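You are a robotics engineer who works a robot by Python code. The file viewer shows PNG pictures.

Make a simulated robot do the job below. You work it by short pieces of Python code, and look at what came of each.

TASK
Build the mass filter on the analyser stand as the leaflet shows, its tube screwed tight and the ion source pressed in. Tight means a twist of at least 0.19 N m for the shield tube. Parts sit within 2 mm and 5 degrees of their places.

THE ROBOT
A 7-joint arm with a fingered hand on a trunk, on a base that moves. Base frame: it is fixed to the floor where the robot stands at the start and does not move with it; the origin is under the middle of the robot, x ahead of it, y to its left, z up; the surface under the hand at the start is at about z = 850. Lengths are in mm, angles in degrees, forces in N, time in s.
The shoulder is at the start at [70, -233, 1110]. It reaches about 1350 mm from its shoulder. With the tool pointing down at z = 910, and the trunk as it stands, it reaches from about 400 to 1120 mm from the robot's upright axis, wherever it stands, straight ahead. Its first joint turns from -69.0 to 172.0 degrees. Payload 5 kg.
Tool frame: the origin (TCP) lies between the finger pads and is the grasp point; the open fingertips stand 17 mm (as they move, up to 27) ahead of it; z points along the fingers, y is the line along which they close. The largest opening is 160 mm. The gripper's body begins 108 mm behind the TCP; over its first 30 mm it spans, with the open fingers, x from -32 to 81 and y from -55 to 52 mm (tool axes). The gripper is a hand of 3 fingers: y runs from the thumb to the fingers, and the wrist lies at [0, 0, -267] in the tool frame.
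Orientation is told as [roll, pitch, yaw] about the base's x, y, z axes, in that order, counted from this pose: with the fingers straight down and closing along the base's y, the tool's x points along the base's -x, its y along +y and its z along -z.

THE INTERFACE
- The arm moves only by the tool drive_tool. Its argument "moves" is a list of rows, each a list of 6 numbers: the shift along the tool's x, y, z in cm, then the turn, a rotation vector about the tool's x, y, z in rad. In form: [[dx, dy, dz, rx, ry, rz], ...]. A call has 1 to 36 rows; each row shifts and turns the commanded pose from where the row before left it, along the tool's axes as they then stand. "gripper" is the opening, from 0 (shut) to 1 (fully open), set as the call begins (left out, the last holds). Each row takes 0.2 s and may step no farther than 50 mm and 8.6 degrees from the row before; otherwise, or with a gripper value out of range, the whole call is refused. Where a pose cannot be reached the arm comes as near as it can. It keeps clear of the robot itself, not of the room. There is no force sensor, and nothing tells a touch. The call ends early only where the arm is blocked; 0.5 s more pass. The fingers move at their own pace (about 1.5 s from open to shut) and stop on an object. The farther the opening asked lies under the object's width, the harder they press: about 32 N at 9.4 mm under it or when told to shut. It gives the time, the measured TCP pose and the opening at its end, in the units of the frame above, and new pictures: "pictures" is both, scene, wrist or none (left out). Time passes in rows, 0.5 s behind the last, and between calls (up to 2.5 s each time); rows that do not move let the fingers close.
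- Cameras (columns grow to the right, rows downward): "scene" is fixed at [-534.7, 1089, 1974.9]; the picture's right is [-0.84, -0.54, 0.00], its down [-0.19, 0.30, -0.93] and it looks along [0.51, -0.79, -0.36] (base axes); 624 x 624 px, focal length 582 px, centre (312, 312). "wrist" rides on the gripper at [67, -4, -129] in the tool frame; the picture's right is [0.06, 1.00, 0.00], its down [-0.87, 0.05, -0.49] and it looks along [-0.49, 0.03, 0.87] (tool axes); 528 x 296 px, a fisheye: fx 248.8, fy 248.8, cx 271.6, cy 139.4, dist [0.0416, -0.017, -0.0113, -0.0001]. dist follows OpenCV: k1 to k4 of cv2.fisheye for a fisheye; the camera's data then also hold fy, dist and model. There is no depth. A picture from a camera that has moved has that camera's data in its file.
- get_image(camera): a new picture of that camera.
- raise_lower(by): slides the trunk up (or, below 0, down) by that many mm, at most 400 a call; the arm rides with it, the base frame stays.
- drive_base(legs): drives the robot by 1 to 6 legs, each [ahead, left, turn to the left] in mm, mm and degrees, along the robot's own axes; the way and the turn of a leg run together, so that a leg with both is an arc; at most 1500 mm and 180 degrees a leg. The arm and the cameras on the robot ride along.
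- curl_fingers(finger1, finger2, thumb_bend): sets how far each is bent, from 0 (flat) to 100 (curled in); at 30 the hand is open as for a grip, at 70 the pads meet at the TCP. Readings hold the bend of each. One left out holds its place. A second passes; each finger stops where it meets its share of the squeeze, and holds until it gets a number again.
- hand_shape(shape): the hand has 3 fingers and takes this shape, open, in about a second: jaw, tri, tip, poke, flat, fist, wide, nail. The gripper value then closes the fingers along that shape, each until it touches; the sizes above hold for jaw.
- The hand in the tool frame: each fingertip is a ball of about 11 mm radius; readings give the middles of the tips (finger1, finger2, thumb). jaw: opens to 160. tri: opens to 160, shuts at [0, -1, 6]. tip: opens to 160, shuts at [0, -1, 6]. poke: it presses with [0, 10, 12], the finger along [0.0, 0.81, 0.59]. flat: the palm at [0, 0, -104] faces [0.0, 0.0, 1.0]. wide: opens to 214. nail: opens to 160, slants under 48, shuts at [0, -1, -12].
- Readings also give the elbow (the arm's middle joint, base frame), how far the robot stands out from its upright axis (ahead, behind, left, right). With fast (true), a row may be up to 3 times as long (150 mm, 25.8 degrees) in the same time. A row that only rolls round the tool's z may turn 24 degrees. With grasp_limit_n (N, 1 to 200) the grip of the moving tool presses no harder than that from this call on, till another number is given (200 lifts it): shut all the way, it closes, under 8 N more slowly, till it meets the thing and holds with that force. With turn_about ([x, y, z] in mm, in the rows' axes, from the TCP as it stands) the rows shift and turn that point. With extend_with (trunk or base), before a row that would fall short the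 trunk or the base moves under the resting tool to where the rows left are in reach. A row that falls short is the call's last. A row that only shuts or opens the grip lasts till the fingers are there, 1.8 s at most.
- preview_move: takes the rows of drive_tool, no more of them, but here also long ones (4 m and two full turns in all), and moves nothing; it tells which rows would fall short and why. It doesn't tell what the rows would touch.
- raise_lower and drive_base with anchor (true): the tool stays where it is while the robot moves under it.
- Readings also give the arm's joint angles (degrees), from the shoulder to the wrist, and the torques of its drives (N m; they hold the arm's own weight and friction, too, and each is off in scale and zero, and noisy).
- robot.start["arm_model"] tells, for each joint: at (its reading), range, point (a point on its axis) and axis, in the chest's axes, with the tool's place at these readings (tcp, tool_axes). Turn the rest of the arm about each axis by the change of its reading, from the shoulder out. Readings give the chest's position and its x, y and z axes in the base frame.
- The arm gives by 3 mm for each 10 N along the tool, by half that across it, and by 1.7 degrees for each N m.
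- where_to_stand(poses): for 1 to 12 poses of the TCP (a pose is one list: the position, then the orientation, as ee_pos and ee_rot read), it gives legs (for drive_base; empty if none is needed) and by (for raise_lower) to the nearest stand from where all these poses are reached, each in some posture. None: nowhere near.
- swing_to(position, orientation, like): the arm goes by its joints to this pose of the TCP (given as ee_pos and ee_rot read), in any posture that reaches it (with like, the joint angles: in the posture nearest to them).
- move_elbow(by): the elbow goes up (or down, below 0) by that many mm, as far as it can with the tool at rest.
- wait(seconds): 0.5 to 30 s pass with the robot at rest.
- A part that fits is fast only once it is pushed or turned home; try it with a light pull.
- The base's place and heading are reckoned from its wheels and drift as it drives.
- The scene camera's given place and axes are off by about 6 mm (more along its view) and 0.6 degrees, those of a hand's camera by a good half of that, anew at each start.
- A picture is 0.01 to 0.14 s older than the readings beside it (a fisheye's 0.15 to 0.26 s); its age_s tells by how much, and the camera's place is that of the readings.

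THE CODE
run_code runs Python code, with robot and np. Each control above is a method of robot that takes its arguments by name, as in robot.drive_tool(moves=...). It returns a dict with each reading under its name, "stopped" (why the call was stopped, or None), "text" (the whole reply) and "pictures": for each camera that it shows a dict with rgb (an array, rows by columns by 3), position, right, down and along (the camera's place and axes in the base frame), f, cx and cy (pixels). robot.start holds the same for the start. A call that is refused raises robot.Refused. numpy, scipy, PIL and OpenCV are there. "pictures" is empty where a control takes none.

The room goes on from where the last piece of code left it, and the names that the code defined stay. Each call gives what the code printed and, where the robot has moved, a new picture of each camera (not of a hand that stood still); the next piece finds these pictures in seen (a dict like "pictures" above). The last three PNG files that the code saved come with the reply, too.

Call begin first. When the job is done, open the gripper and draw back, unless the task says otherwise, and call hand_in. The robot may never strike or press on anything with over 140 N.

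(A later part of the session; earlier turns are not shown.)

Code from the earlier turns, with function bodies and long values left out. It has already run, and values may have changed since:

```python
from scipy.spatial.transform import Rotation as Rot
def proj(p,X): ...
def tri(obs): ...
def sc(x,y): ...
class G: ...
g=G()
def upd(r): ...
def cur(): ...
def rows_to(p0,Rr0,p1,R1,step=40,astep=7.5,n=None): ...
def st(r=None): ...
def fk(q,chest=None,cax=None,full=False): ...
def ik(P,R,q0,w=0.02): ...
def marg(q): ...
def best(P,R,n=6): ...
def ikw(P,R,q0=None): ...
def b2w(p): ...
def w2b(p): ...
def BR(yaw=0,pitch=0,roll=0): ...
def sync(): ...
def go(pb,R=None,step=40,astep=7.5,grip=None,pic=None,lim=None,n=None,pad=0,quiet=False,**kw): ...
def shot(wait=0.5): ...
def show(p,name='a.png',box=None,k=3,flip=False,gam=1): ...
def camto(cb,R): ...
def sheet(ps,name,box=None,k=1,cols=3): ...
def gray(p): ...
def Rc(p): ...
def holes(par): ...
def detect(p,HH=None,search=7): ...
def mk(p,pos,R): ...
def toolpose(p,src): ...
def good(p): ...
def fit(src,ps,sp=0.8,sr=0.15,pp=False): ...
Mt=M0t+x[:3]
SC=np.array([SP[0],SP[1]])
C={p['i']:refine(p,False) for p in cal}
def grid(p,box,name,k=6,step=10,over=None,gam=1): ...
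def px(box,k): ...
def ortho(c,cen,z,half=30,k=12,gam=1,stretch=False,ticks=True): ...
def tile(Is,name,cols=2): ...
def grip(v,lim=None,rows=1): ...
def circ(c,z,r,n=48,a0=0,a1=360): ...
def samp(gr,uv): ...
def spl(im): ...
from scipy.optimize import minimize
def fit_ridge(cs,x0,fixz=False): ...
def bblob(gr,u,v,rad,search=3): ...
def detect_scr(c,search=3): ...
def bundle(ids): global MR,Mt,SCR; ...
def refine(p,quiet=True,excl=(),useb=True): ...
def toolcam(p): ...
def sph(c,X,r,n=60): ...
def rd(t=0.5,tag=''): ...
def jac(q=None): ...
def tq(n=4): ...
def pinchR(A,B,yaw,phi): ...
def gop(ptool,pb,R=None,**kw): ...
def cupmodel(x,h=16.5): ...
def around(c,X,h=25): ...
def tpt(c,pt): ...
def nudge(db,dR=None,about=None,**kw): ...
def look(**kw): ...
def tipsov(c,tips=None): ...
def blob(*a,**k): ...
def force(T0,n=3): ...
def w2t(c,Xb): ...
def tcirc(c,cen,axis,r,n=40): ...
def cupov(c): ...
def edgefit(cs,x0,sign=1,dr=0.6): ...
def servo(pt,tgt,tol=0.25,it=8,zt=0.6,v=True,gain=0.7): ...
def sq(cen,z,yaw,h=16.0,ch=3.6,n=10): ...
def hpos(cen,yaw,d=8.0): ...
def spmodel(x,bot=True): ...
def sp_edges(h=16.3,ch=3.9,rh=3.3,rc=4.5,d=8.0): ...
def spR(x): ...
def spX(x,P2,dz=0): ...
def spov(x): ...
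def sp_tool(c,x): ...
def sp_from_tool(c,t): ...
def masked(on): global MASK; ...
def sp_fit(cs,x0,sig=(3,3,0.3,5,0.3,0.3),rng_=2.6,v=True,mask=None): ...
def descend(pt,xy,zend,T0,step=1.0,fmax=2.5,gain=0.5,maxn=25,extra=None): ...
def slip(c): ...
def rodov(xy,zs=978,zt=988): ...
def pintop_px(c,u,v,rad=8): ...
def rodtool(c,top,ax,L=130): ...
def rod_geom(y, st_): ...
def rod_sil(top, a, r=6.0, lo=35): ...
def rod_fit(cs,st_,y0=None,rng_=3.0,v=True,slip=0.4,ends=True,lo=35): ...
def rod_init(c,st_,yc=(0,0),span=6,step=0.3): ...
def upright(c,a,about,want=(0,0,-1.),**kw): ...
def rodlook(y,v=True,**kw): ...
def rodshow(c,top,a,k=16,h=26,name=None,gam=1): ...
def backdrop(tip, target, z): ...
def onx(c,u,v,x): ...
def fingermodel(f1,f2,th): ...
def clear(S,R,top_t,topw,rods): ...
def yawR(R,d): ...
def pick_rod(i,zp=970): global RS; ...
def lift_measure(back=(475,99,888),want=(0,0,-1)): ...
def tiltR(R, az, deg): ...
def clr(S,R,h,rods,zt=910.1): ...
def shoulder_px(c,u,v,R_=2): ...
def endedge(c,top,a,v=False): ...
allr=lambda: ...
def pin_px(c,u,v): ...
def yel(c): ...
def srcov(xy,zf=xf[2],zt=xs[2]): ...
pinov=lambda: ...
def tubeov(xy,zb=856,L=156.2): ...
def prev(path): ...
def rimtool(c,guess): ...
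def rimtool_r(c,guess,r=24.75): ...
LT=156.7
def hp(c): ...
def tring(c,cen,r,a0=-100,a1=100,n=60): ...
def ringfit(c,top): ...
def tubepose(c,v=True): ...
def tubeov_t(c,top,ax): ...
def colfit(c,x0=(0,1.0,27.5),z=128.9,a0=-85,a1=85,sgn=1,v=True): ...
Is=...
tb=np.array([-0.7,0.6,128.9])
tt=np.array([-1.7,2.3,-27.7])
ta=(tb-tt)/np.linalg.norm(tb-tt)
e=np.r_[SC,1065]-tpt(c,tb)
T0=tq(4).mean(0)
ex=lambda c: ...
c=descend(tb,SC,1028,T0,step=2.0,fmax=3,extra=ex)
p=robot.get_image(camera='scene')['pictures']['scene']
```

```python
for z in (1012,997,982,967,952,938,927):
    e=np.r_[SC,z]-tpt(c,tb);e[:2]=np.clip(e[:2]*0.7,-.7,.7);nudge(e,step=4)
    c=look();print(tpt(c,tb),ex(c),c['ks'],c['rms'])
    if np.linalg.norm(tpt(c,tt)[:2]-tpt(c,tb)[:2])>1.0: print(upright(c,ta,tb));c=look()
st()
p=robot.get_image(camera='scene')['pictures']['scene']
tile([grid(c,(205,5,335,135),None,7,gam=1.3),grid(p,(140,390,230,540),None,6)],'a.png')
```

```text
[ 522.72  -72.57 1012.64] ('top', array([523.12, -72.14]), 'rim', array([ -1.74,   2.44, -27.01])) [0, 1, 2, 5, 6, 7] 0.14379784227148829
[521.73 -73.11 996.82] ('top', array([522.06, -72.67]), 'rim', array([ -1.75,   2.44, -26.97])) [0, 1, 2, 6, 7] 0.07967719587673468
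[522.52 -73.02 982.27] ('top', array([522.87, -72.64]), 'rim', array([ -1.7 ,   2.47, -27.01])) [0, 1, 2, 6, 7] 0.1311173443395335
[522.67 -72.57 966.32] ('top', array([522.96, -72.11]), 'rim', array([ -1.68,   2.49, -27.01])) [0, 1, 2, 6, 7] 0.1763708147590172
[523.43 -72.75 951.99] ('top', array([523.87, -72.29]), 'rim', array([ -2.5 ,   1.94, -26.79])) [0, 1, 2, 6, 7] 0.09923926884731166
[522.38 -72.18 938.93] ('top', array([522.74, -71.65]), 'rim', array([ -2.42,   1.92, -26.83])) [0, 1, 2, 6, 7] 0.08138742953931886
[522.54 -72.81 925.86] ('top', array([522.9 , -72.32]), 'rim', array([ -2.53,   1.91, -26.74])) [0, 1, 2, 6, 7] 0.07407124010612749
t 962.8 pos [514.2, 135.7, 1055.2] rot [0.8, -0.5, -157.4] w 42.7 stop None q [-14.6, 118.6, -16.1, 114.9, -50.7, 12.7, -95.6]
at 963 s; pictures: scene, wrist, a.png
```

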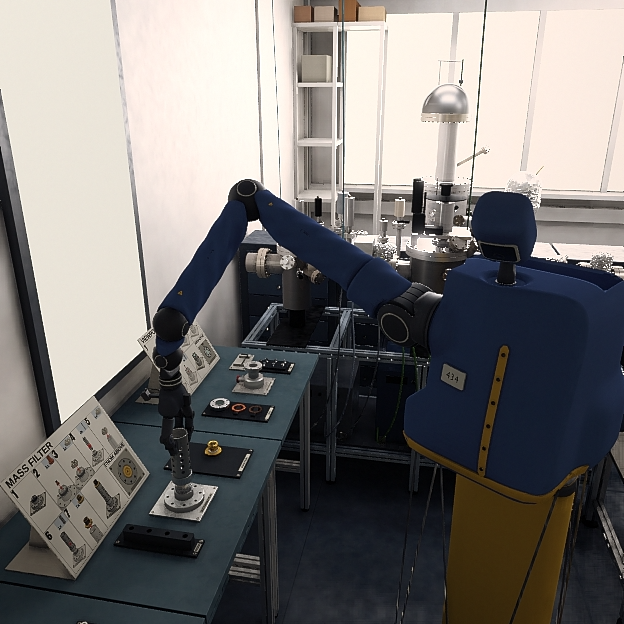

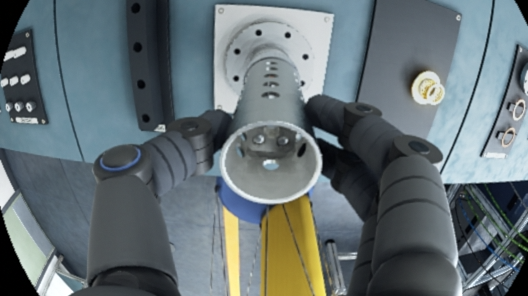

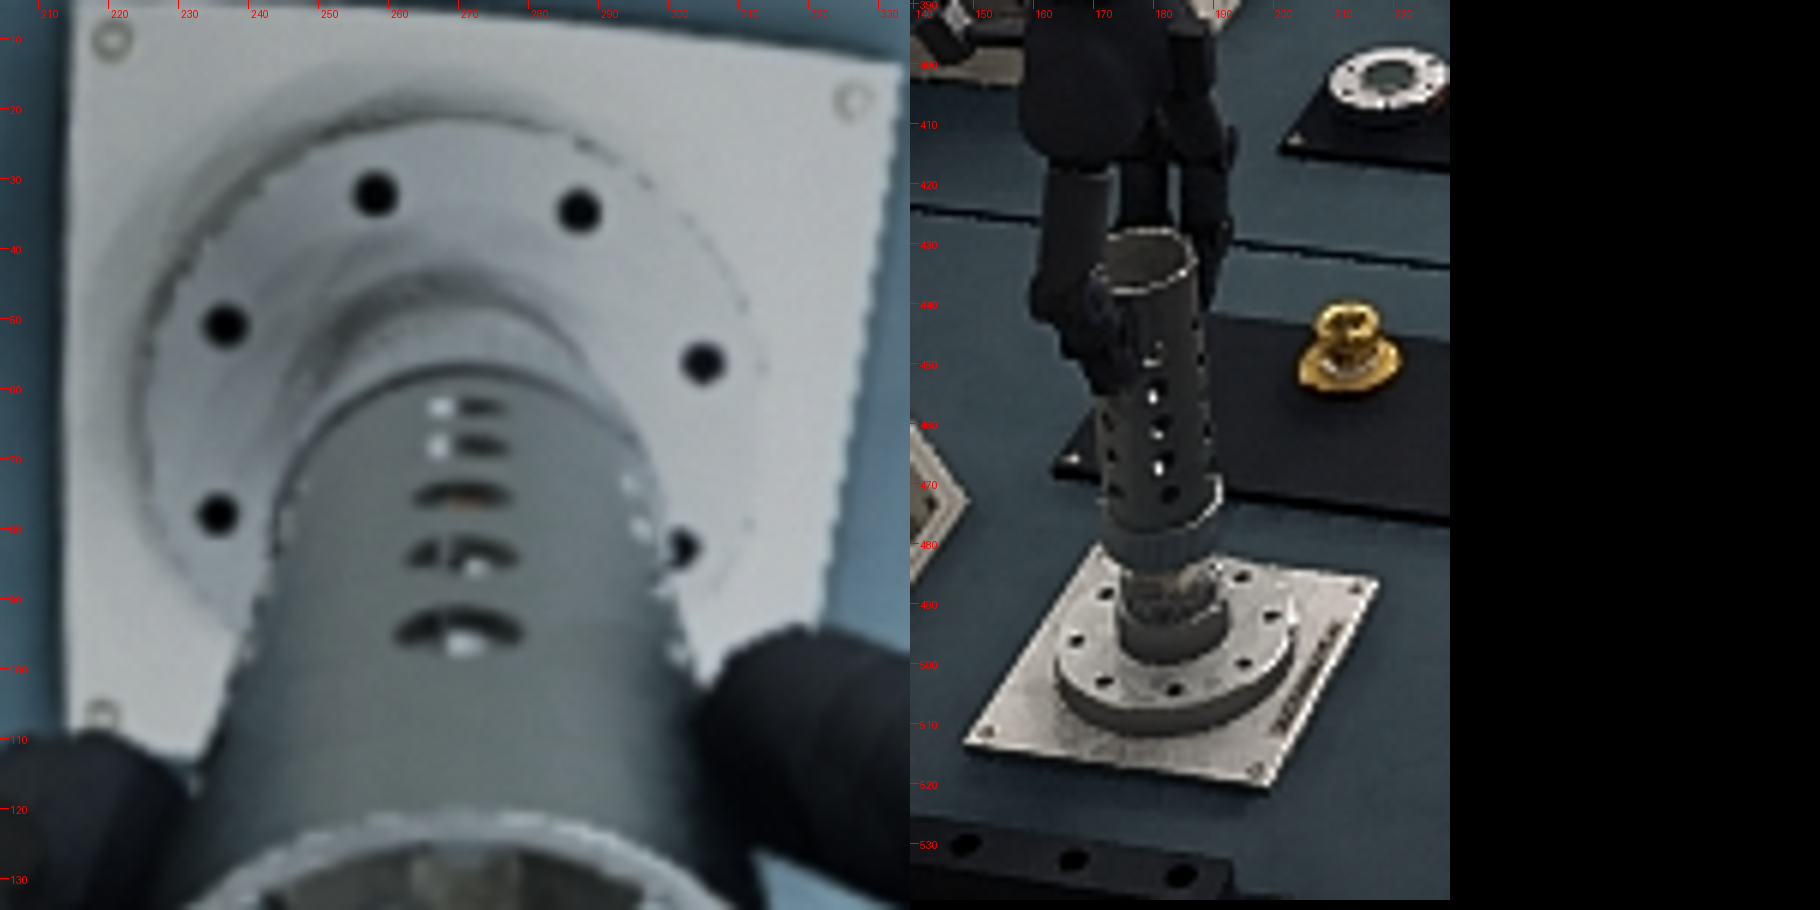

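```python
def darkfit(c,r,z=106.5,x0=(-0.8,0.8),free=False):
    G_=spl(hp(c))
    if free:
        o=minimize(lambda y:samp(G_,proj(c,tring(c,[x0[0],y[0],z],y[1],-70,70))).mean(),[x0[1],r],method='Nelder-Mead',options=dict(initial_simplex=[[x0[1],r],[x0[1]+.5,r],[x0[1],r+.5]]));return o.x,o.fun
    x0=np.array(x0,float);o=minimize(lambda y:samp(G_,proj(c,tring(c,[y[0],y[1],z],r,-70,70))).mean(),x0,method='Nelder-Mead',options=dict(initial_simplex=np.vstack([x0,x0+np.eye(2)*.6])));return o.x,o.fun
y,f=darkfit(C[399],26,free=True);print(y,f);RD=y[1]
for k in sorted(C):
    if k>=398: print(k,tpt(C[k],tb)[2].round(0),darkfit(C[k],RD),rimtool_r(C[k],tt)[0])
ks=sorted(C)
tile([grid(C[k],(210,40,330,210),None,5,gam=0.9) for k in (ks[-5],ks[-4],ks[-1])],'a.png',3)
```

```text
[-1.16 25.6 ] -17.791081523811815
398 1071.0 (array([-1.25, -0.82]), np.float64(-9.857867620551987)) [ -1.47   2.28 -27.78]
399 1071.0 (array([-0.59, -1.02]), np.float64(-18.0428416462445)) [ -1.66   2.26 -27.64]
400 1071.0 (array([-0.9 , -0.96]), np.float64(-17.764076901308954)) [ -1.7    2.28 -27.54]
401 1071.0 (array([-0.89, -0.96]), np.float64(-18.657883982353933)) [ -1.75   2.28 -27.48]
402 1064.0 (array([-0.03,  0.05]), np.float64(-16.647405998414662)) [ -1.82   2.34 -27.43]
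403 1055.0 (array([-0.18, -0.24]), np.float64(-17.98682015677069)) [ -1.79   2.33 -27.45]
404 1055.0 (array([0.06, 0.14]), np.float64(-18.027083929734907)) [ -1.74   2.35 -27.51]
405 1047.0 (array([-0.17,  0.89]), np.float64(-17.892335917160786)) [ -1.99   1.48 -26.97]
406 1047.0 (array([-0.17,  0.91]), np.float64(-18.272681187400217)) [ -1.99   1.49 -26.96]
407 1047.0 (array([0.04, 1.07]), np.float64(-17.066973458841932)) [ -1.98   1.46 -26.98]
408 1047.0 (array([-0.18,  0.93]), np.float64(-18.444335510559405)) [ -1.97   1.48 -26.97]
409 1045.0 (array([-0.13,  0.9 ]), np.float64(-17.721761963541248)) [ -2.02   1.48 -26.91]
410 1043.0 (array([0.39, 0.61]), np.float64(-16.259212491550386)) [ -2.09   1.59 -26.88]
411 1041.0 (array([0.38, 0.51]), np.float64(-15.955849665555677)) [ -2.13   1.61 -26.85]
412 1038.0 (array([0.38, 0.41]), np.float64(-16.383269620636735)) [ -2.14   1.6  -26.84]
413 1037.0 (array([0.41, 0.62]), np.float64(-14.904347679288673)) [ -2.12   1.61 -26.86]
414 1035.0 (array([-0.35,  0.29]), np.float64(-18.094801987741846)) [ -1.88   1.75 -26.84]
415 1033.0 (array([-0.65,  0.19]), np.float64(-16.42248317229176)) [ -1.72   1.76 -26.9 ]
416 1031.0 (array([-0.63,  0.13]), np.float64(-16.407692062138562)) [ -1.81   1.76 -26.85]
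417 1029.0 (array([-0.57,  0.22]), np.float64(-18.019633183445375)) [ -1.83   1.75 -26.81]
418 1026.0 (array([-0.64, -0.16]), np.float64(-16.629799118407284)) [ -1.67   2.4  -27.03]
419 1013.0 (array([-0.57, -0.3 ]), np.float64(-17.61653998746458)) [ -1.74   2.44 -27.01]
420 997.0 (array([-0.67, -0.28]), np.float64(-15.885862894772087)) [ -1.75   2.44 -26.97]
421 982.0 (array([-0.65, -0.33]), np.float64(-15.775512484524036)) [ -1.7    2.47 -27.01]
422 966.0 (array([-0.61, -0.29]), np.float64(-17.079407838470306)) [ -1.68   2.49 -27.01]
423 952.0 (array([1.1, 1. ]), np.float64(-15.717385499734629)) [ -2.5    1.94 -26.79]
424 939.0 (array([1.07, 1.12]), np.float64(-16.18228490893246)) [ -2.42   1.92 -26.83]
425 926.0 (array([1.19, 1.3 ]), np.float64(-15.354154876144415)) [ -2.53   1.91 -26.74]
1000 1092.0 (array([0.89, 2.74]), np.float64(-0.46702679052555546)) [-64.06   6.52  -6.13]
at 963 s; pictures: a.png
```

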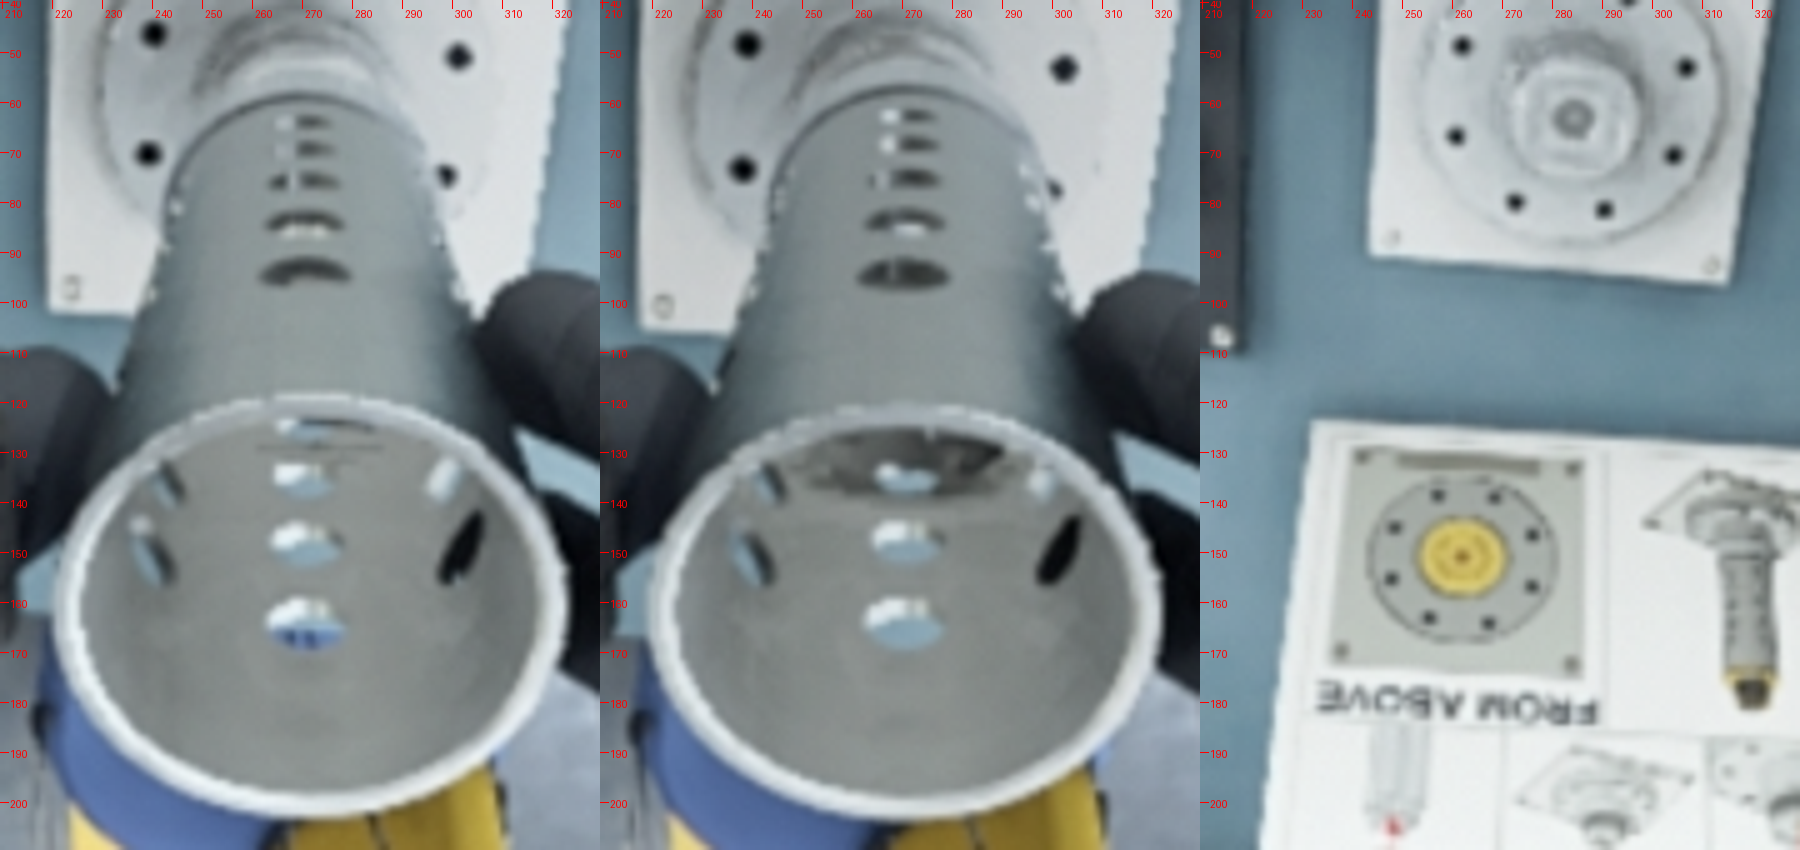

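```python
def sil(c,top,x0=(0,1.),zs=(35,100),rr=26.0,v=True):
    # left/right outline -> y of the axis at the collar's top
    G_=spl(gray(c));out=[]
    for s_ in (-1,1):
        ys=np.linspace(-3,5,81);sc=[]
        for y in ys:
            b=np.array([x0[0],y,106.5]);zz=np.linspace(*zs,30);cen=top+(b-top)*((zz-top[2])/(106.5-top[2]))[:,None]
            d=Mt[:2]-cen[:,:2];D=np.linalg.norm(d,axis=1);a=np.arctan2(d[:,1],d[:,0])+s_*np.arccos(rr/D)
            f=lambda r:samp(G_,proj(c,(cen+np.stack([r*np.cos(a),r*np.sin(a),0*a],1))@c['TR'].T+c['TP']))
            sc.append(np.abs(np.mean(f(rr+.6)-f(rr-.6))))
        sc=np.array(sc);out.append((ys[sc.argmax()].round(2),sc.max().round(0)))
    return out
def pshift(c0,c1,box):
    A=hp(c0);Bs=spl(hp(c1));u,v=np.meshgrid(np.arange(box[0],box[2]),np.arange(box[1],box[3]));a=A[v,u].ravel();uv=np.stack([u.ravel(),v.ravel()],1).astype(float)
    f=lambda d:-np.corrcoef(a,samp(Bs,uv+d))[0,1]
    o=minimize(f,[0,0],method='Nelder-Mead',options=dict(initial_simplex=[[0,0],[.7,0],[0,-.7]]));return o.x,round(o.fun,2)
for k in (397,398,399,402,404,408,417,420,422,423,424,425):
    top=rimtool_r(C[k],tt)[0]
    print(k,sil(C[k],top,zs=(60,100)),pshift(C[398],C[k],(260,61,282,80)),pshift(C[398],C[k],(250,56,290,62)))
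```

```text
397 [(np.float64(-1.2), np.float64(29.0)), (np.float64(-0.9), np.float64(36.0))] (array([-0.01, -0.01]), np.float64(-0.92)) (array([-0.13,  0.29]), np.float64(-0.88))
398 [(np.float64(-1.6), np.float64(17.0)), (np.float64(-1.2), np.float64(21.0))] (array([0., 0.]), np.float64(-1.0)) (array([0., 0.]), np.float64(-1.0))
399 [(np.float64(-1.4), np.float64(34.0)), (np.float64(2.6), np.float64(41.0))] (array([ 0.14, -0.37]), np.float64(-0.9)) (array([-1.37, -1.09]), np.float64(-0.74))
402 [(np.float64(-1.2), np.float64(34.0)), (np.float64(1.1), np.float64(21.0))] (array([ 0.16, -0.49]), np.float64(-0.57)) (array([ 1.34, -1.26]), np.float64(-0.61))
404 [(np.float64(-1.2), np.float64(40.0)), (np.float64(1.1), np.float64(37.0))] (array([ 0.01, -0.56]), np.float64(-0.54)) (array([ 0.88, -1.34]), np.float64(-0.67))
408 [(np.float64(0.4), np.float64(42.0)), (np.float64(2.0), np.float64(39.0))] (array([ 0.83, -0.36]), np.float64(-0.72)) (array([ 1.84, -1.09]), np.float64(-0.72))
417 [(np.float64(-0.2), np.float64(47.0)), (np.float64(0.8), np.float64(29.0))] (array([ 0.49, -0.16]), np.float64(-0.61)) (array([ 1.32, -0.76]), np.float64(-0.71))
420 [(np.float64(-0.8), np.float64(39.0)), (np.float64(-0.5), np.float64(43.0))] (array([ 0.12, -0.09]), np.float64(-0.5)) (array([ 1.07, -0.7 ]), np.float64(-0.73))
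422 [(np.float64(-1.0), np.float64(37.0)), (np.float64(-0.5), np.float64(39.0))] (array([-0.17, -0.14]), np.float64(-0.47)) (array([ 0.4, -0.7]), np.float64(-0.74))
423 [(np.float64(-0.4), np.float64(28.0)), (np.float64(1.6), np.float64(30.0))] (array([ 0.23, -1.11]), np.float64(-0.74)) (array([ 1.82, -2.29]), np.float64(-0.73))
424 [(np.float64(-0.4), np.float64(27.0)), (np.float64(1.5), np.float64(26.0))] (array([ 0.18, -1.05]), np.float64(-0.73)) (array([ 1.53, -2.24]), np.float64(-0.73))
425 [(np.float64(-0.3), np.float64(25.0)), (np.float64(3.8), np.float64(18.0))] (array([ 0.32, -1.2 ]), np.float64(-0.56)) (array([ 1.26, -2.24]), np.float64(-0.78))
at 963 s; pictures: none, as the robot has not moved
```

```python
def tubepose(c):
    top=rimtool_r(c,tt)[0];y,f=darkfit(c,RD,x0=(0.5,0.5));rg=np.r_[y-[0.35,-0.75],top[2]+134];a=(rg-top)/np.linalg.norm(rg-top);return top,top+LT*a,a
def tubew(c):
    top,bot,a=tubepose(c);return 'TOP',tpt(c,top),'BOT',tpt(c,bot),'tool',top,bot
c=look();tt,tb,ta=tubepose(c);print(tubew(c))
mid=tt+ta*45
print(upright(c,ta,mid))
c=look();tt,tb,ta=tubepose(c);print(tubew(c))
c=servo(tb,[*SC,922],tol=0.35,it=3);print(tubew(c))
T0=tq(4).mean(0)
def descend_t(c,zend,step=1.5,fmax=3,xy=SC,maxn=20):
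    for k in range(maxn):
        top,bot,a=tubepose(c);e=np.clip((xy-tpt(c,bot)[:2])*0.5,-.5,.5);nudge([e[0],e[1],-step]);F=force(T0,2);c=refine(shot(0));w=tubew(c);print(*w[:4],'F',F,c['ks'])
        if F[2]<-fmax or w[3][2]<zend: break
    return c
c=descend_t(c,893)
p=robot.get_image(camera='scene')['pictures']['scene']
tile([grid(c,(205,15,335,205),None,5,gam=1.1),grid(p,(140,390,230,540),None,6)],'a.png')
```

```text
('TOP', array([ 522.16,  -71.91, 1081.5 ]), 'BOT', array([524.4 , -74.13, 924.83]), 'tool', array([ -2.37,   1.9 , -26.87]), array([  1.24,   1.96, 129.79]))
[0.81 0.81 0.  ]
('TOP', array([ 522.9 ,  -72.05, 1082.23]), 'BOT', array([523.56, -72.  , 925.53]), 'tool', array([ -2.5 ,   1.87, -26.83]), array([  1.53,   2.12, 129.81]))
  err [-0.82 -0.58 -3.46] [0, 1, 2, 5, 6, 7]
  err [0.42 0.64 0.26] [0, 1, 2, 5, 6, 7]
  err [-0.29 -0.2   0.5 ] [0, 1, 2, 5, 6, 7]
('TOP', array([ 523.11,  -72.74, 1078.33]), 'BOT', array([521.59, -71.89, 921.64]), 'tool', array([ -1.93,   2.16, -26.98]), array([  0.06,   1.63, 129.7 ]))
TOP [ 524.01  -73.45 1076.79] BOT [522.53 -72.74 920.09] F [-0.22  0.1   0.05] [0, 1, 2, 5, 6, 7]
TOP [ 523.5   -72.64 1075.99] BOT [521.87 -72.06 919.3 ] F [ 0.65  0.48 -0.9 ] [0, 1, 2, 5, 6, 7]
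TOP [ 524.41  -73.75 1074.72] BOT [522.91 -72.88 918.03] F [-0.22 -0.78  0.78] [0, 1, 2, 5, 6, 7]
TOP [ 523.72  -72.86 1072.99] BOT [522.28 -71.98 916.3 ] F [-0.35  0.12  0.32] [0, 1, 2, 5, 6, 7]
TOP [ 524.4   -73.52 1071.18] BOT [522.91 -72.94 914.48] F [-0.01 -0.05  0.18] [0, 1, 2, 5, 6, 7]
TOP [ 525.24  -73.52 1069.45] BOT [523.58 -72.39 912.76] F [-0.13 -0.28  0.4 ] [0, 1, 2, 5, 6, 7]
TOP [ 524.46  -73.3  1067.91] BOT [522.86 -72.58 911.22] F [ 0.18 -0.37  0.29] [0, 1, 2, 5, 6, 7]
TOP [ 524.08  -73.47 1067.16] BOT [522.54 -72.63 910.47] F [-0.73  0.23  0.98] [0, 1, 2, 5, 6, 7]
TOP [ 523.75  -73.03 1065.12] BOT [522.37 -71.74 908.43] F [-0.52  0.19 -0.19] [0, 1, 2, 5, 6, 7]
TOP [ 524.56  -74.08 1063.56] BOT [523.   -72.82 906.87] F [-1.09 -0.27  0.66] [0, 1, 2, 5, 6, 7]
TOP [ 524.17  -74.25 1062.08] BOT [522.8  -72.87 905.39] F [-0.84 -0.26  1.38] [0, 1, 2, 5, 6, 7]
TOP [ 523.48  -73.36 1060.54] BOT [522.76 -72.21 903.85] F [-1.08 -0.84  1.85] [0, 1, 2, 5, 6, 7]
TOP [ 523.17  -73.58 1058.88] BOT [522.68 -72.38 902.19] F [-0.5  -0.71  0.71] [0, 1, 2, 5, 6, 7]
TOP [ 523.83  -73.9  1057.25] BOT [522.99 -72.99 900.55] F [-0.96 -0.76  1.47] [0, 1, 2, 5, 6, 7]
TOP [ 522.15  -73.06 1055.24] BOT [523.12 -72.48 898.55] F [ 2.2  -0.92 -0.67] [0, 1, 2, 5, 6, 7]
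TOP [ 522.25  -73.05 1055.21] BOT [523.01 -72.31 898.51] F [ 2.16 -0.69 -3.16] [0, 1, 2, 5, 6, 7]
at 993 s; pictures: scene, wrist, a.png
```

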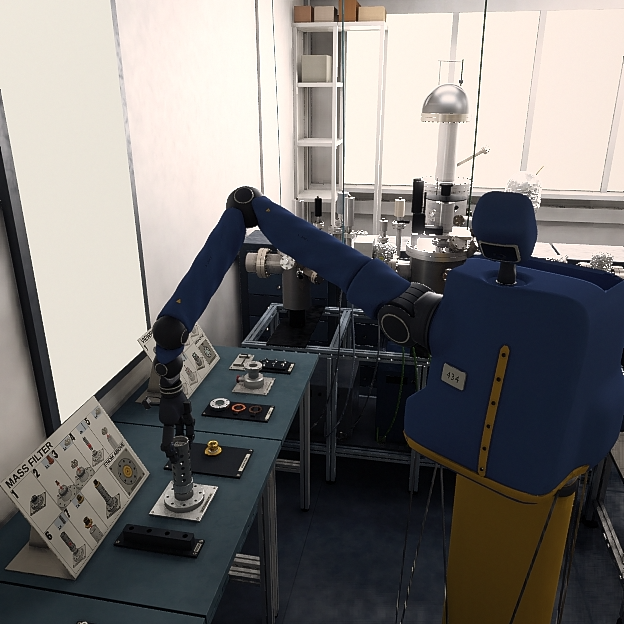

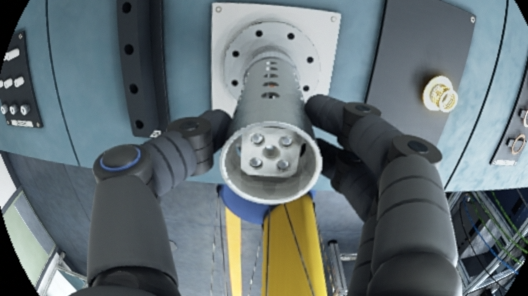

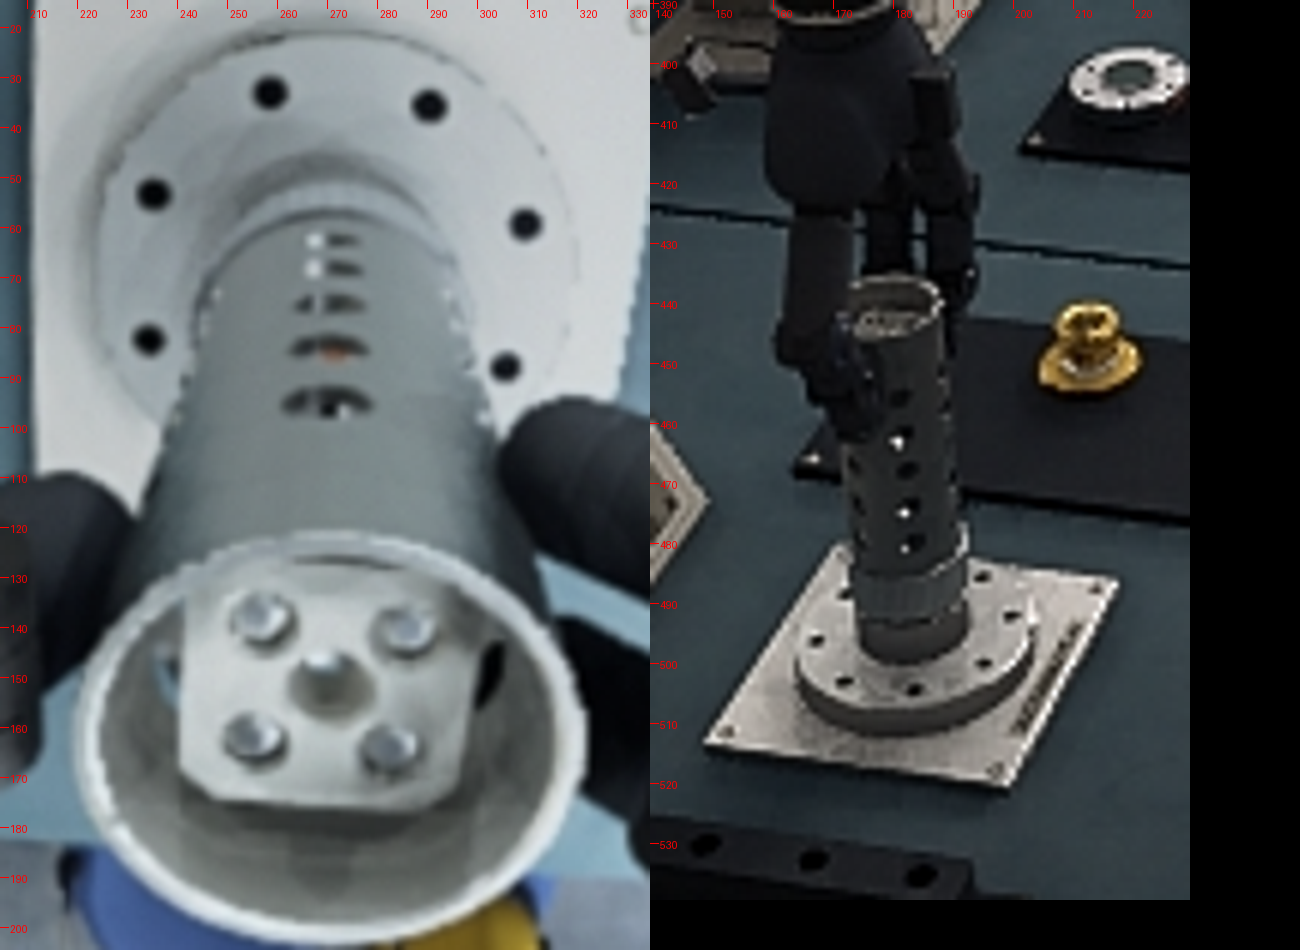

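```python
def psi(): 
    v=w2b(g.cR@np.array([-1,0,0.]));return np.degrees(np.arctan2(v[1],v[0]))
g.psi=180.
tt,tb,ta=tubepose(c);gp=tt+ta*33
print(gp,psi(),T0)
LOG=[]
def turn(d,dz=0,n=2,astep=5,dxy=(0,0)):
    nudge([dxy[0],dxy[1],dz],[0,0,d],gp,astep=astep);g.psi+=d
    T=tq(n).mean(0);c=refine(shot(0));top=rimtool_r(c,tt)[0]
    F=w2b(np.linalg.lstsq(jac()[:3,:4].T,(T-T0)[:4],rcond=None)[0])
    rot=w2b(np.degrees(Rot.from_matrix(c['TR']@g.cR.T).as_rotvec()))
    print(c['i'],'psi',g.psi,'TOP',tpt(c,top),'tool',top,'T567',T[4:],'F',F.round(1),'vs cmd',w2b(c['TP']-g.cp).round(1),rot,'w',g.last['width'],len(c['ks']));LOG.append((g.psi,tpt(c,top),T,c['i']));return c
cs=[c]
for i in range(4): cs.append(turn(-15))
tile([grid(c,(195,15,345,215),None,4,gam=1.1) for c in cs[::2]],'a.png',3)
```

```text
[-2.    1.7   6.29] -179.99416075885904 [23.07 41.87 16.44 -5.81  0.1   0.22 -0.06]
447 psi 165.0 TOP [ 522.86  -73.09 1055.97] tool [ -2.12   1.66 -27.23] T567 [ 0.21 -0.61  0.01] F [ 2.1 -0.4 -1.6] vs cmd [-4.3 -0.8  1.2] [ 0.06  0.07 -0.13] w 41.8 5
448 psi 150.0 TOP [ 521.13  -71.61 1054.14] tool [ -4.11   1.39 -25.55] T567 [ 0.13 -0.66 -0.08] F [ 0.6 -1.9 -0.5] vs cmd [-4.5 -0.5  1. ] [-0.06  0.21 -0.19] w 41.7 5
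449 psi 135.0 TOP [ 522.57  -72.95 1055.54] tool [ -2.28   1.79 -26.91] T567 [ 0.22 -0.6  -0.04] F [-0.1 -2.6  2.7] vs cmd [-4.3 -0.5  1.1] [-0.    0.15 -0.25] w 41.6 6
450 psi 120.0 TOP [ 522.72  -72.98 1055.87] tool [ -1.78   2.25 -27.44] T567 [ 0.35 -0.61 -0.01] F [-0.8 -2.7  2.6] vs cmd [-3.9  0.1  0.9] [-0.19  0.1  -0.12] w 41.6 5
at 1001 s; pictures: scene, wrist, a.png
```

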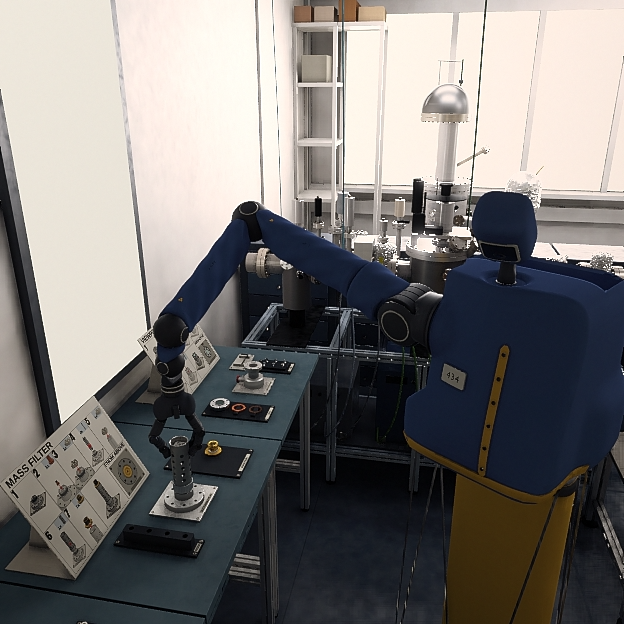

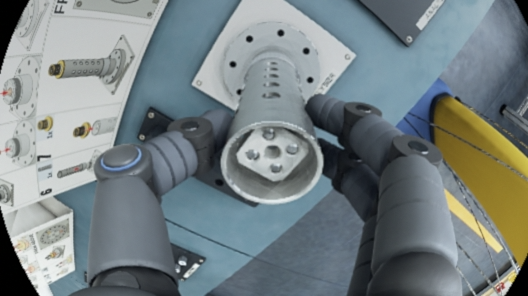

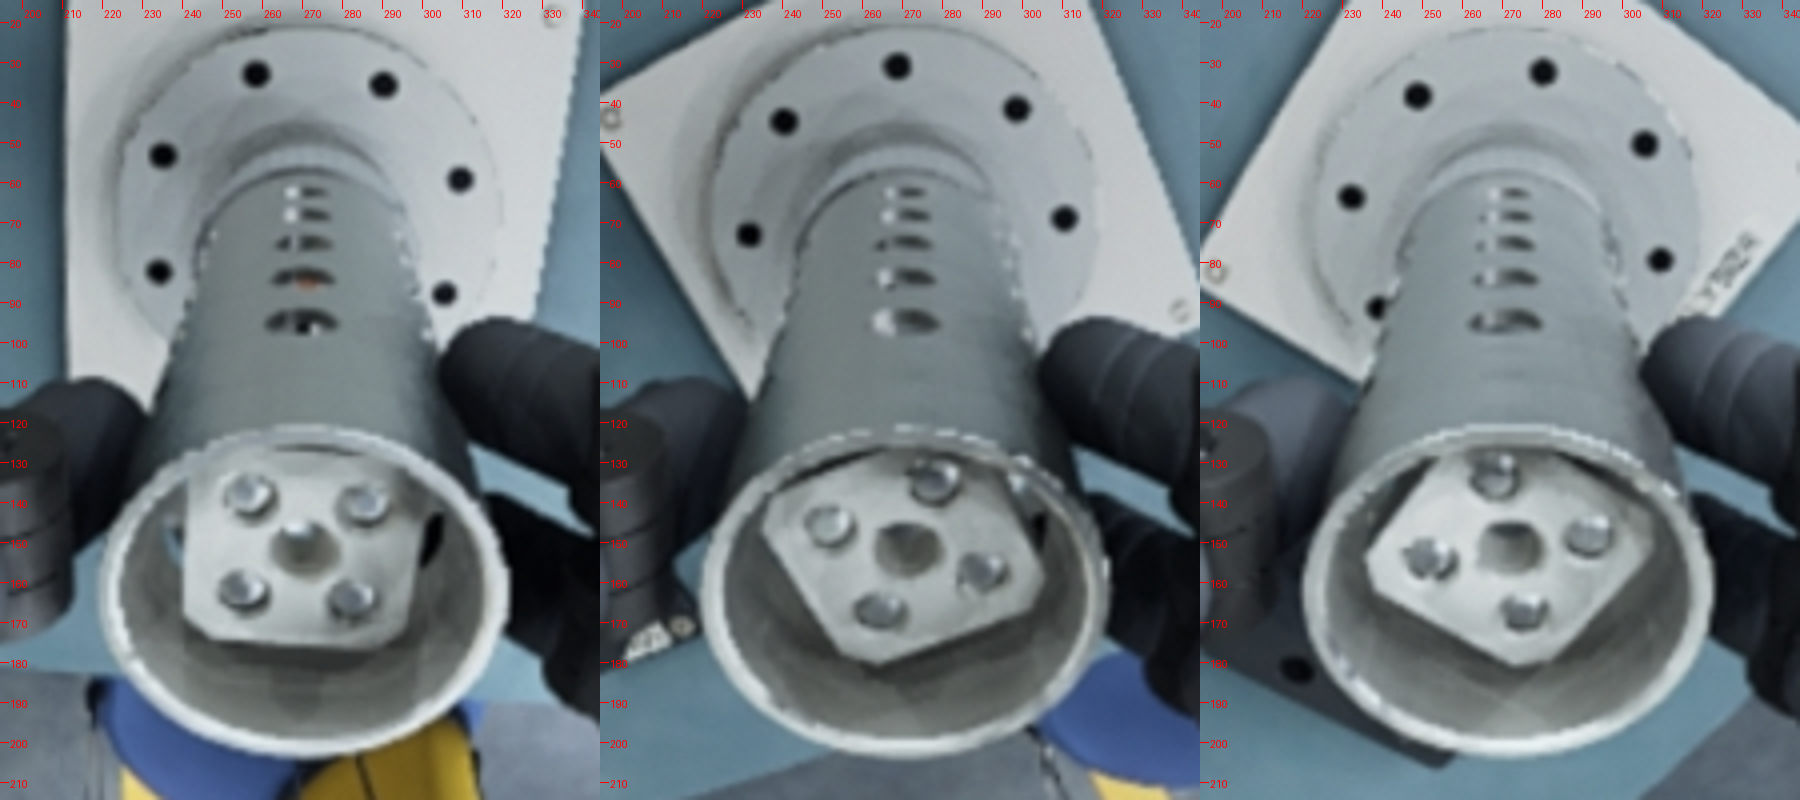

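```python
cs=[]
for i in range(10):
    c=turn(-20,dz=-0.15);cs.append(c)
    if abs(LOG[-1][2][6])>0.25: break
st();print(marg(np.array(g.last['joint angles'])))
tile([grid(c,(195,15,345,215),None,3,gam=1.1) for c in cs[-8:]],'a.png',4)
```

```text
451 psi 100.0 TOP [ 522.36  -72.63 1054.99] tool [ -2.04   2.49 -26.56] T567 [ 0.48 -0.64  0.01] F [-3.1 -3.7  6.8] vs cmd [-3.6  0.1  1. ] [-0.18  0.05 -0.15] w 41.9 5
452 psi 80.0 TOP [ 522.7   -72.69 1055.3 ] tool [ -1.93   2.28 -26.78] T567 [ 0.53 -0.4  -0.01] F [-3.  -3.1  5.3] vs cmd [-3.4 -0.   1.3] [-0.05  0.23 -0.14] w 41.9 6
453 psi 60.0 TOP [ 522.99  -73.04 1055.79] tool [ -1.5    2.09 -27.26] T567 [ 0.23 -0.7  -0.08] F [-2.4 -4.2  6.8] vs cmd [-2.9 -0.3  1.5] [-0.34  0.37  0.05] w 42.3 5
454 psi 40.0 TOP [ 522.88  -72.63 1055.3 ] tool [ -2.08   2.28 -26.86] T567 [ 0.33 -0.68 -0.03] F [-4.1 -4.8  7.6] vs cmd [-3.1 -0.6  1.5] [-0.01  0.14 -0.29] w 41.9 6
455 psi 20.0 TOP [ 523.02  -72.93 1055.71] tool [ -2.14   2.13 -27.13] T567 [ 0.06 -0.86 -0.06] F [-4.9 -6.5  9.2] vs cmd [-3.1 -1.   1.8] [ 0.15  0.17 -0.1 ] w 41.9 5
456 psi 0.0 TOP [ 522.99  -72.93 1055.39] tool [ -2.27   1.53 -26.91] T567 [ 0.17 -0.77  0.03] F [-5.6 -6.2 10. ] vs cmd [-3.5 -0.7  1.8] [-0.1   0.36 -0.06] w 42.3 6
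457 psi -20.0 TOP [ 523.    -73.02 1055.54] tool [ -2.32   1.68 -27.12] T567 [ 0.03 -0.81 -0.01] F [-3.1 -5.   7.7] vs cmd [-3.4 -0.9  1.9] [0.16 0.07 0.09] w 42.3 5
458 psi -40.0 TOP [ 522.54  -72.51 1056.16] tool [ -1.51   1.51 -27.92] T567 [-0.47 -1.13 -0.05] F [-3.9 -6.6  9.1] vs cmd [-3.4 -0.9  1.9] [0.22 0.4  0.12] w 42.3 5
459 psi -60.0 TOP [ 522.78  -72.84 1055.81] tool [ -2.06   1.26 -27.2 ] T567 [-1.19 -0.95 -0.03] F [-3.3 -6.4  7.5] vs cmd [-3.5 -1.   2.4] [ 0.02  0.38 -0.32] w 42.2 5
460 psi -80.0 TOP [ 522.54  -72.89 1055.47] tool [ -2.2    0.96 -27.  ] T567 [-0.88 -0.73 -0.06] F [-5.7 -7.5  9. ] vs cmd [-3.5 -1.   2.4] [ 0.12  0.19 -0.1 ] w 41.7 5
t 1022.3 pos [508.7, 134.4, 1027.9] rot [-0.2, -0.9, -57.6] w 41.7 stop None q [-9.3, 101.3, -8.0, 113.2, -70.6, 3.1, 159.5]
[ 56.7  45.7 139.   30.8  13.4 111.9  12.5]
at 1022 s; pictures: scene, wrist, a.png
```

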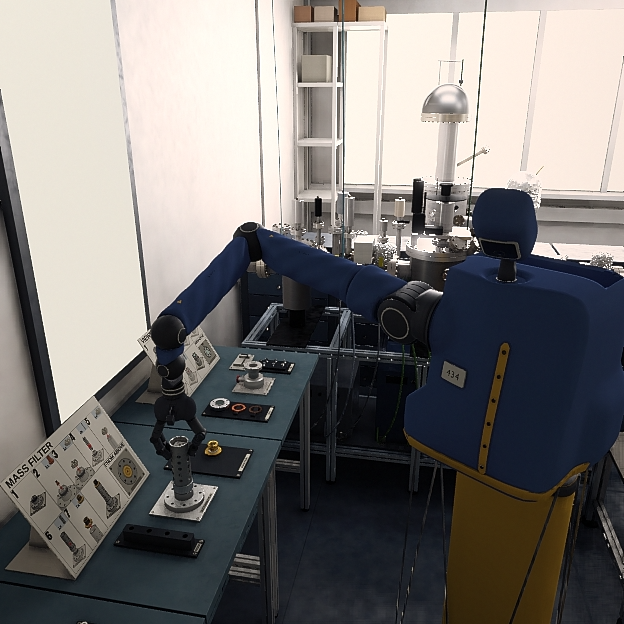

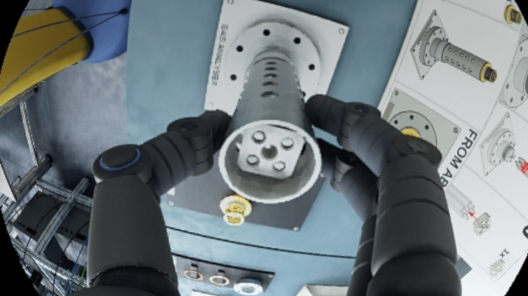

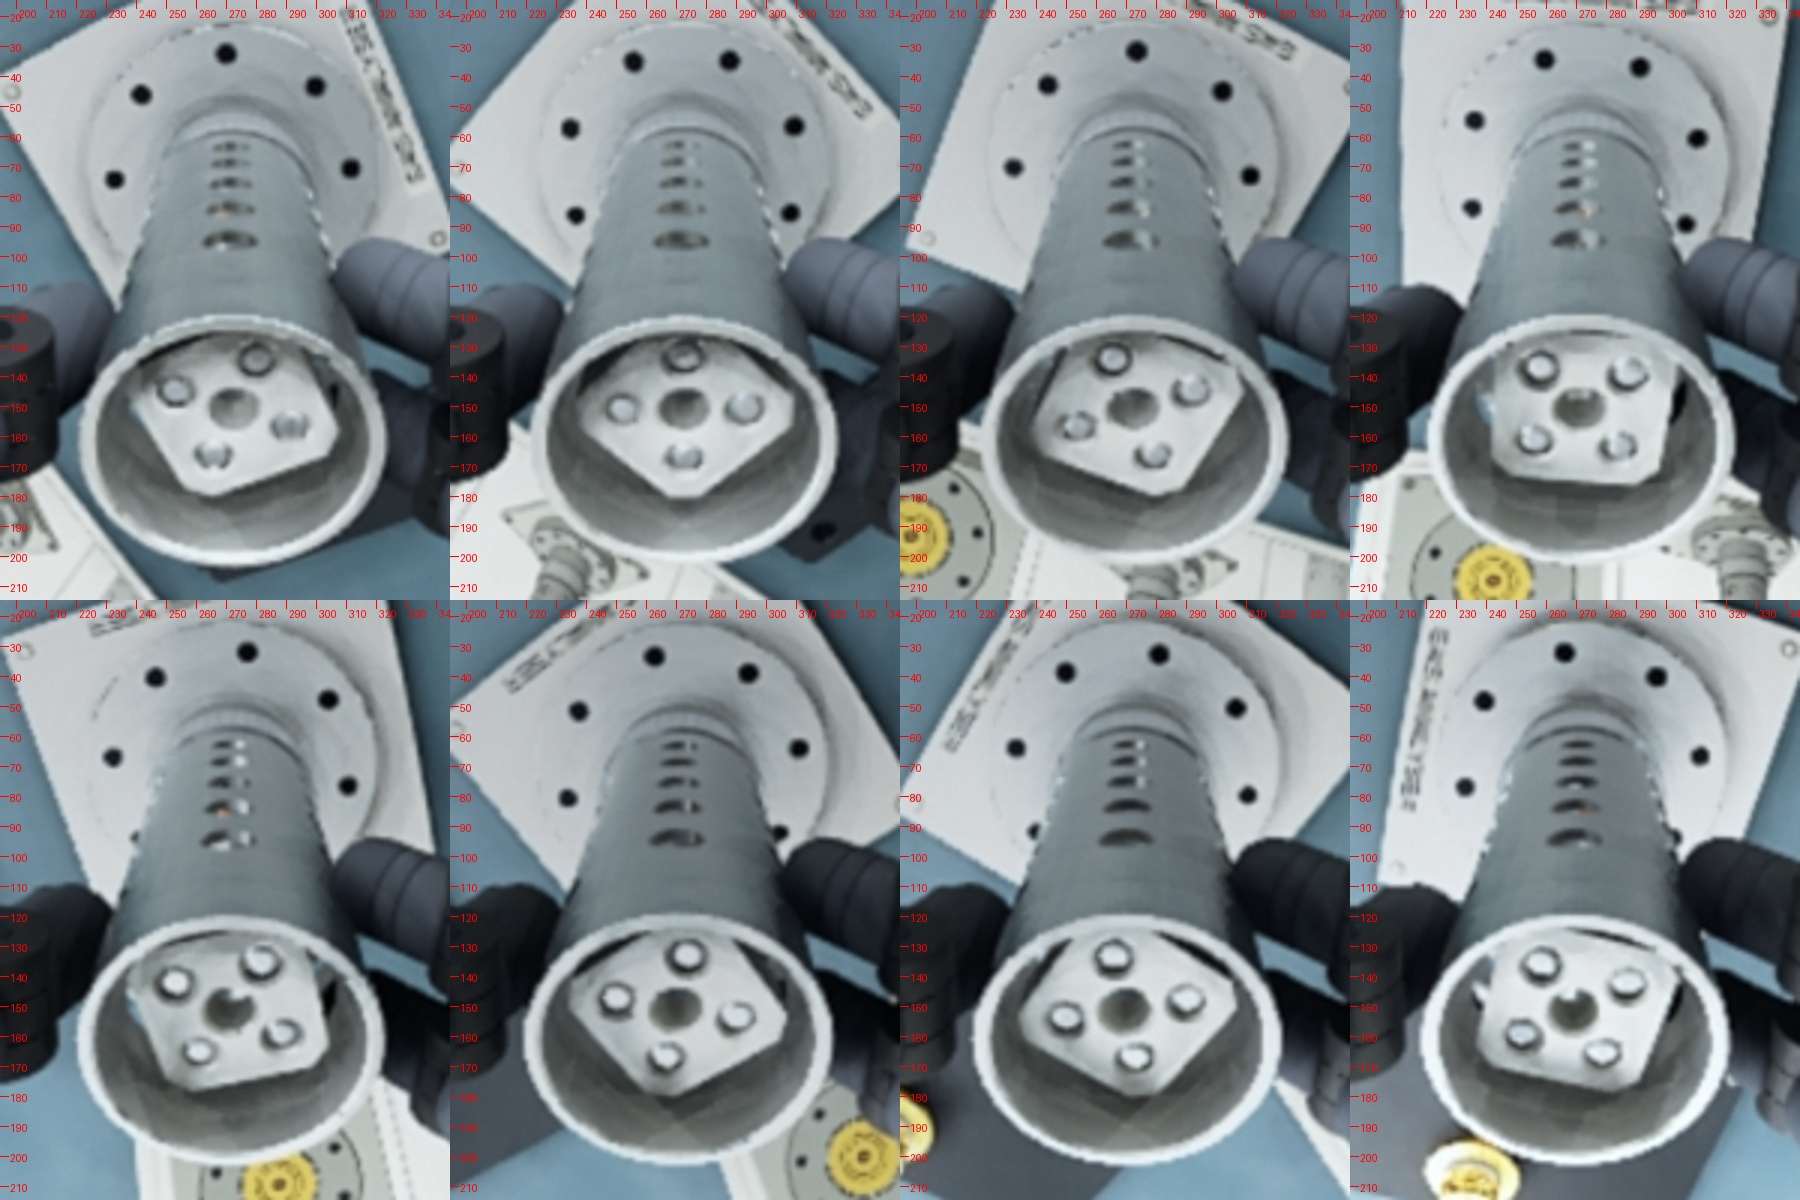

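```python
T0=tq(4).mean(0)
for dz in (1.5,1.5,1.5,1.5):
    nudge([0,0,dz]);F=force(T0,2);c=refine(shot(0));top=rimtool_r(c,tt)[0]
    print('TCP',w2b(c['TP']),'TOP',tpt(c,top),'tool',top,'F',F,'vs cmd',w2b(c['TP']-g.cp).round(1))
print(g.last['chest position'])
Is=[grid(c,(370,0,528,200),None,6)]
tile(Is,'a.png',1)
```

```text
TCP [ 521.48  -71.29 1028.54] TOP [ 522.59  -72.97 1055.1 ] tool [ -2.3    0.66 -26.53] F [0.54 0.31 1.99] vs cmd [-3.2 -0.9  1. ]
TCP [ 521.59  -71.27 1028.82] TOP [ 522.65  -73.13 1055.09] tool [ -2.43   0.58 -26.23] F [-0.25  1.54  5.36] vs cmd [-3.1 -0.9 -0.2]
TCP [ 521.68  -71.32 1029.  ] TOP [ 522.72  -73.13 1055.  ] tool [ -2.38   0.53 -25.97] F [-0.02  1.81  7.6 ] vs cmd [-3.  -1.  -1.5]
TCP [ 521.73  -71.25 1029.5 ] TOP [ 522.73  -73.   1054.99] tool [ -2.32   0.51 -25.47] F [-0.63  1.48 10.97] vs cmd [-2.9 -0.9 -2.5]
[-252.0, -217.3, 1443.2]
at 1030 s; pictures: scene, wrist, a.png
```

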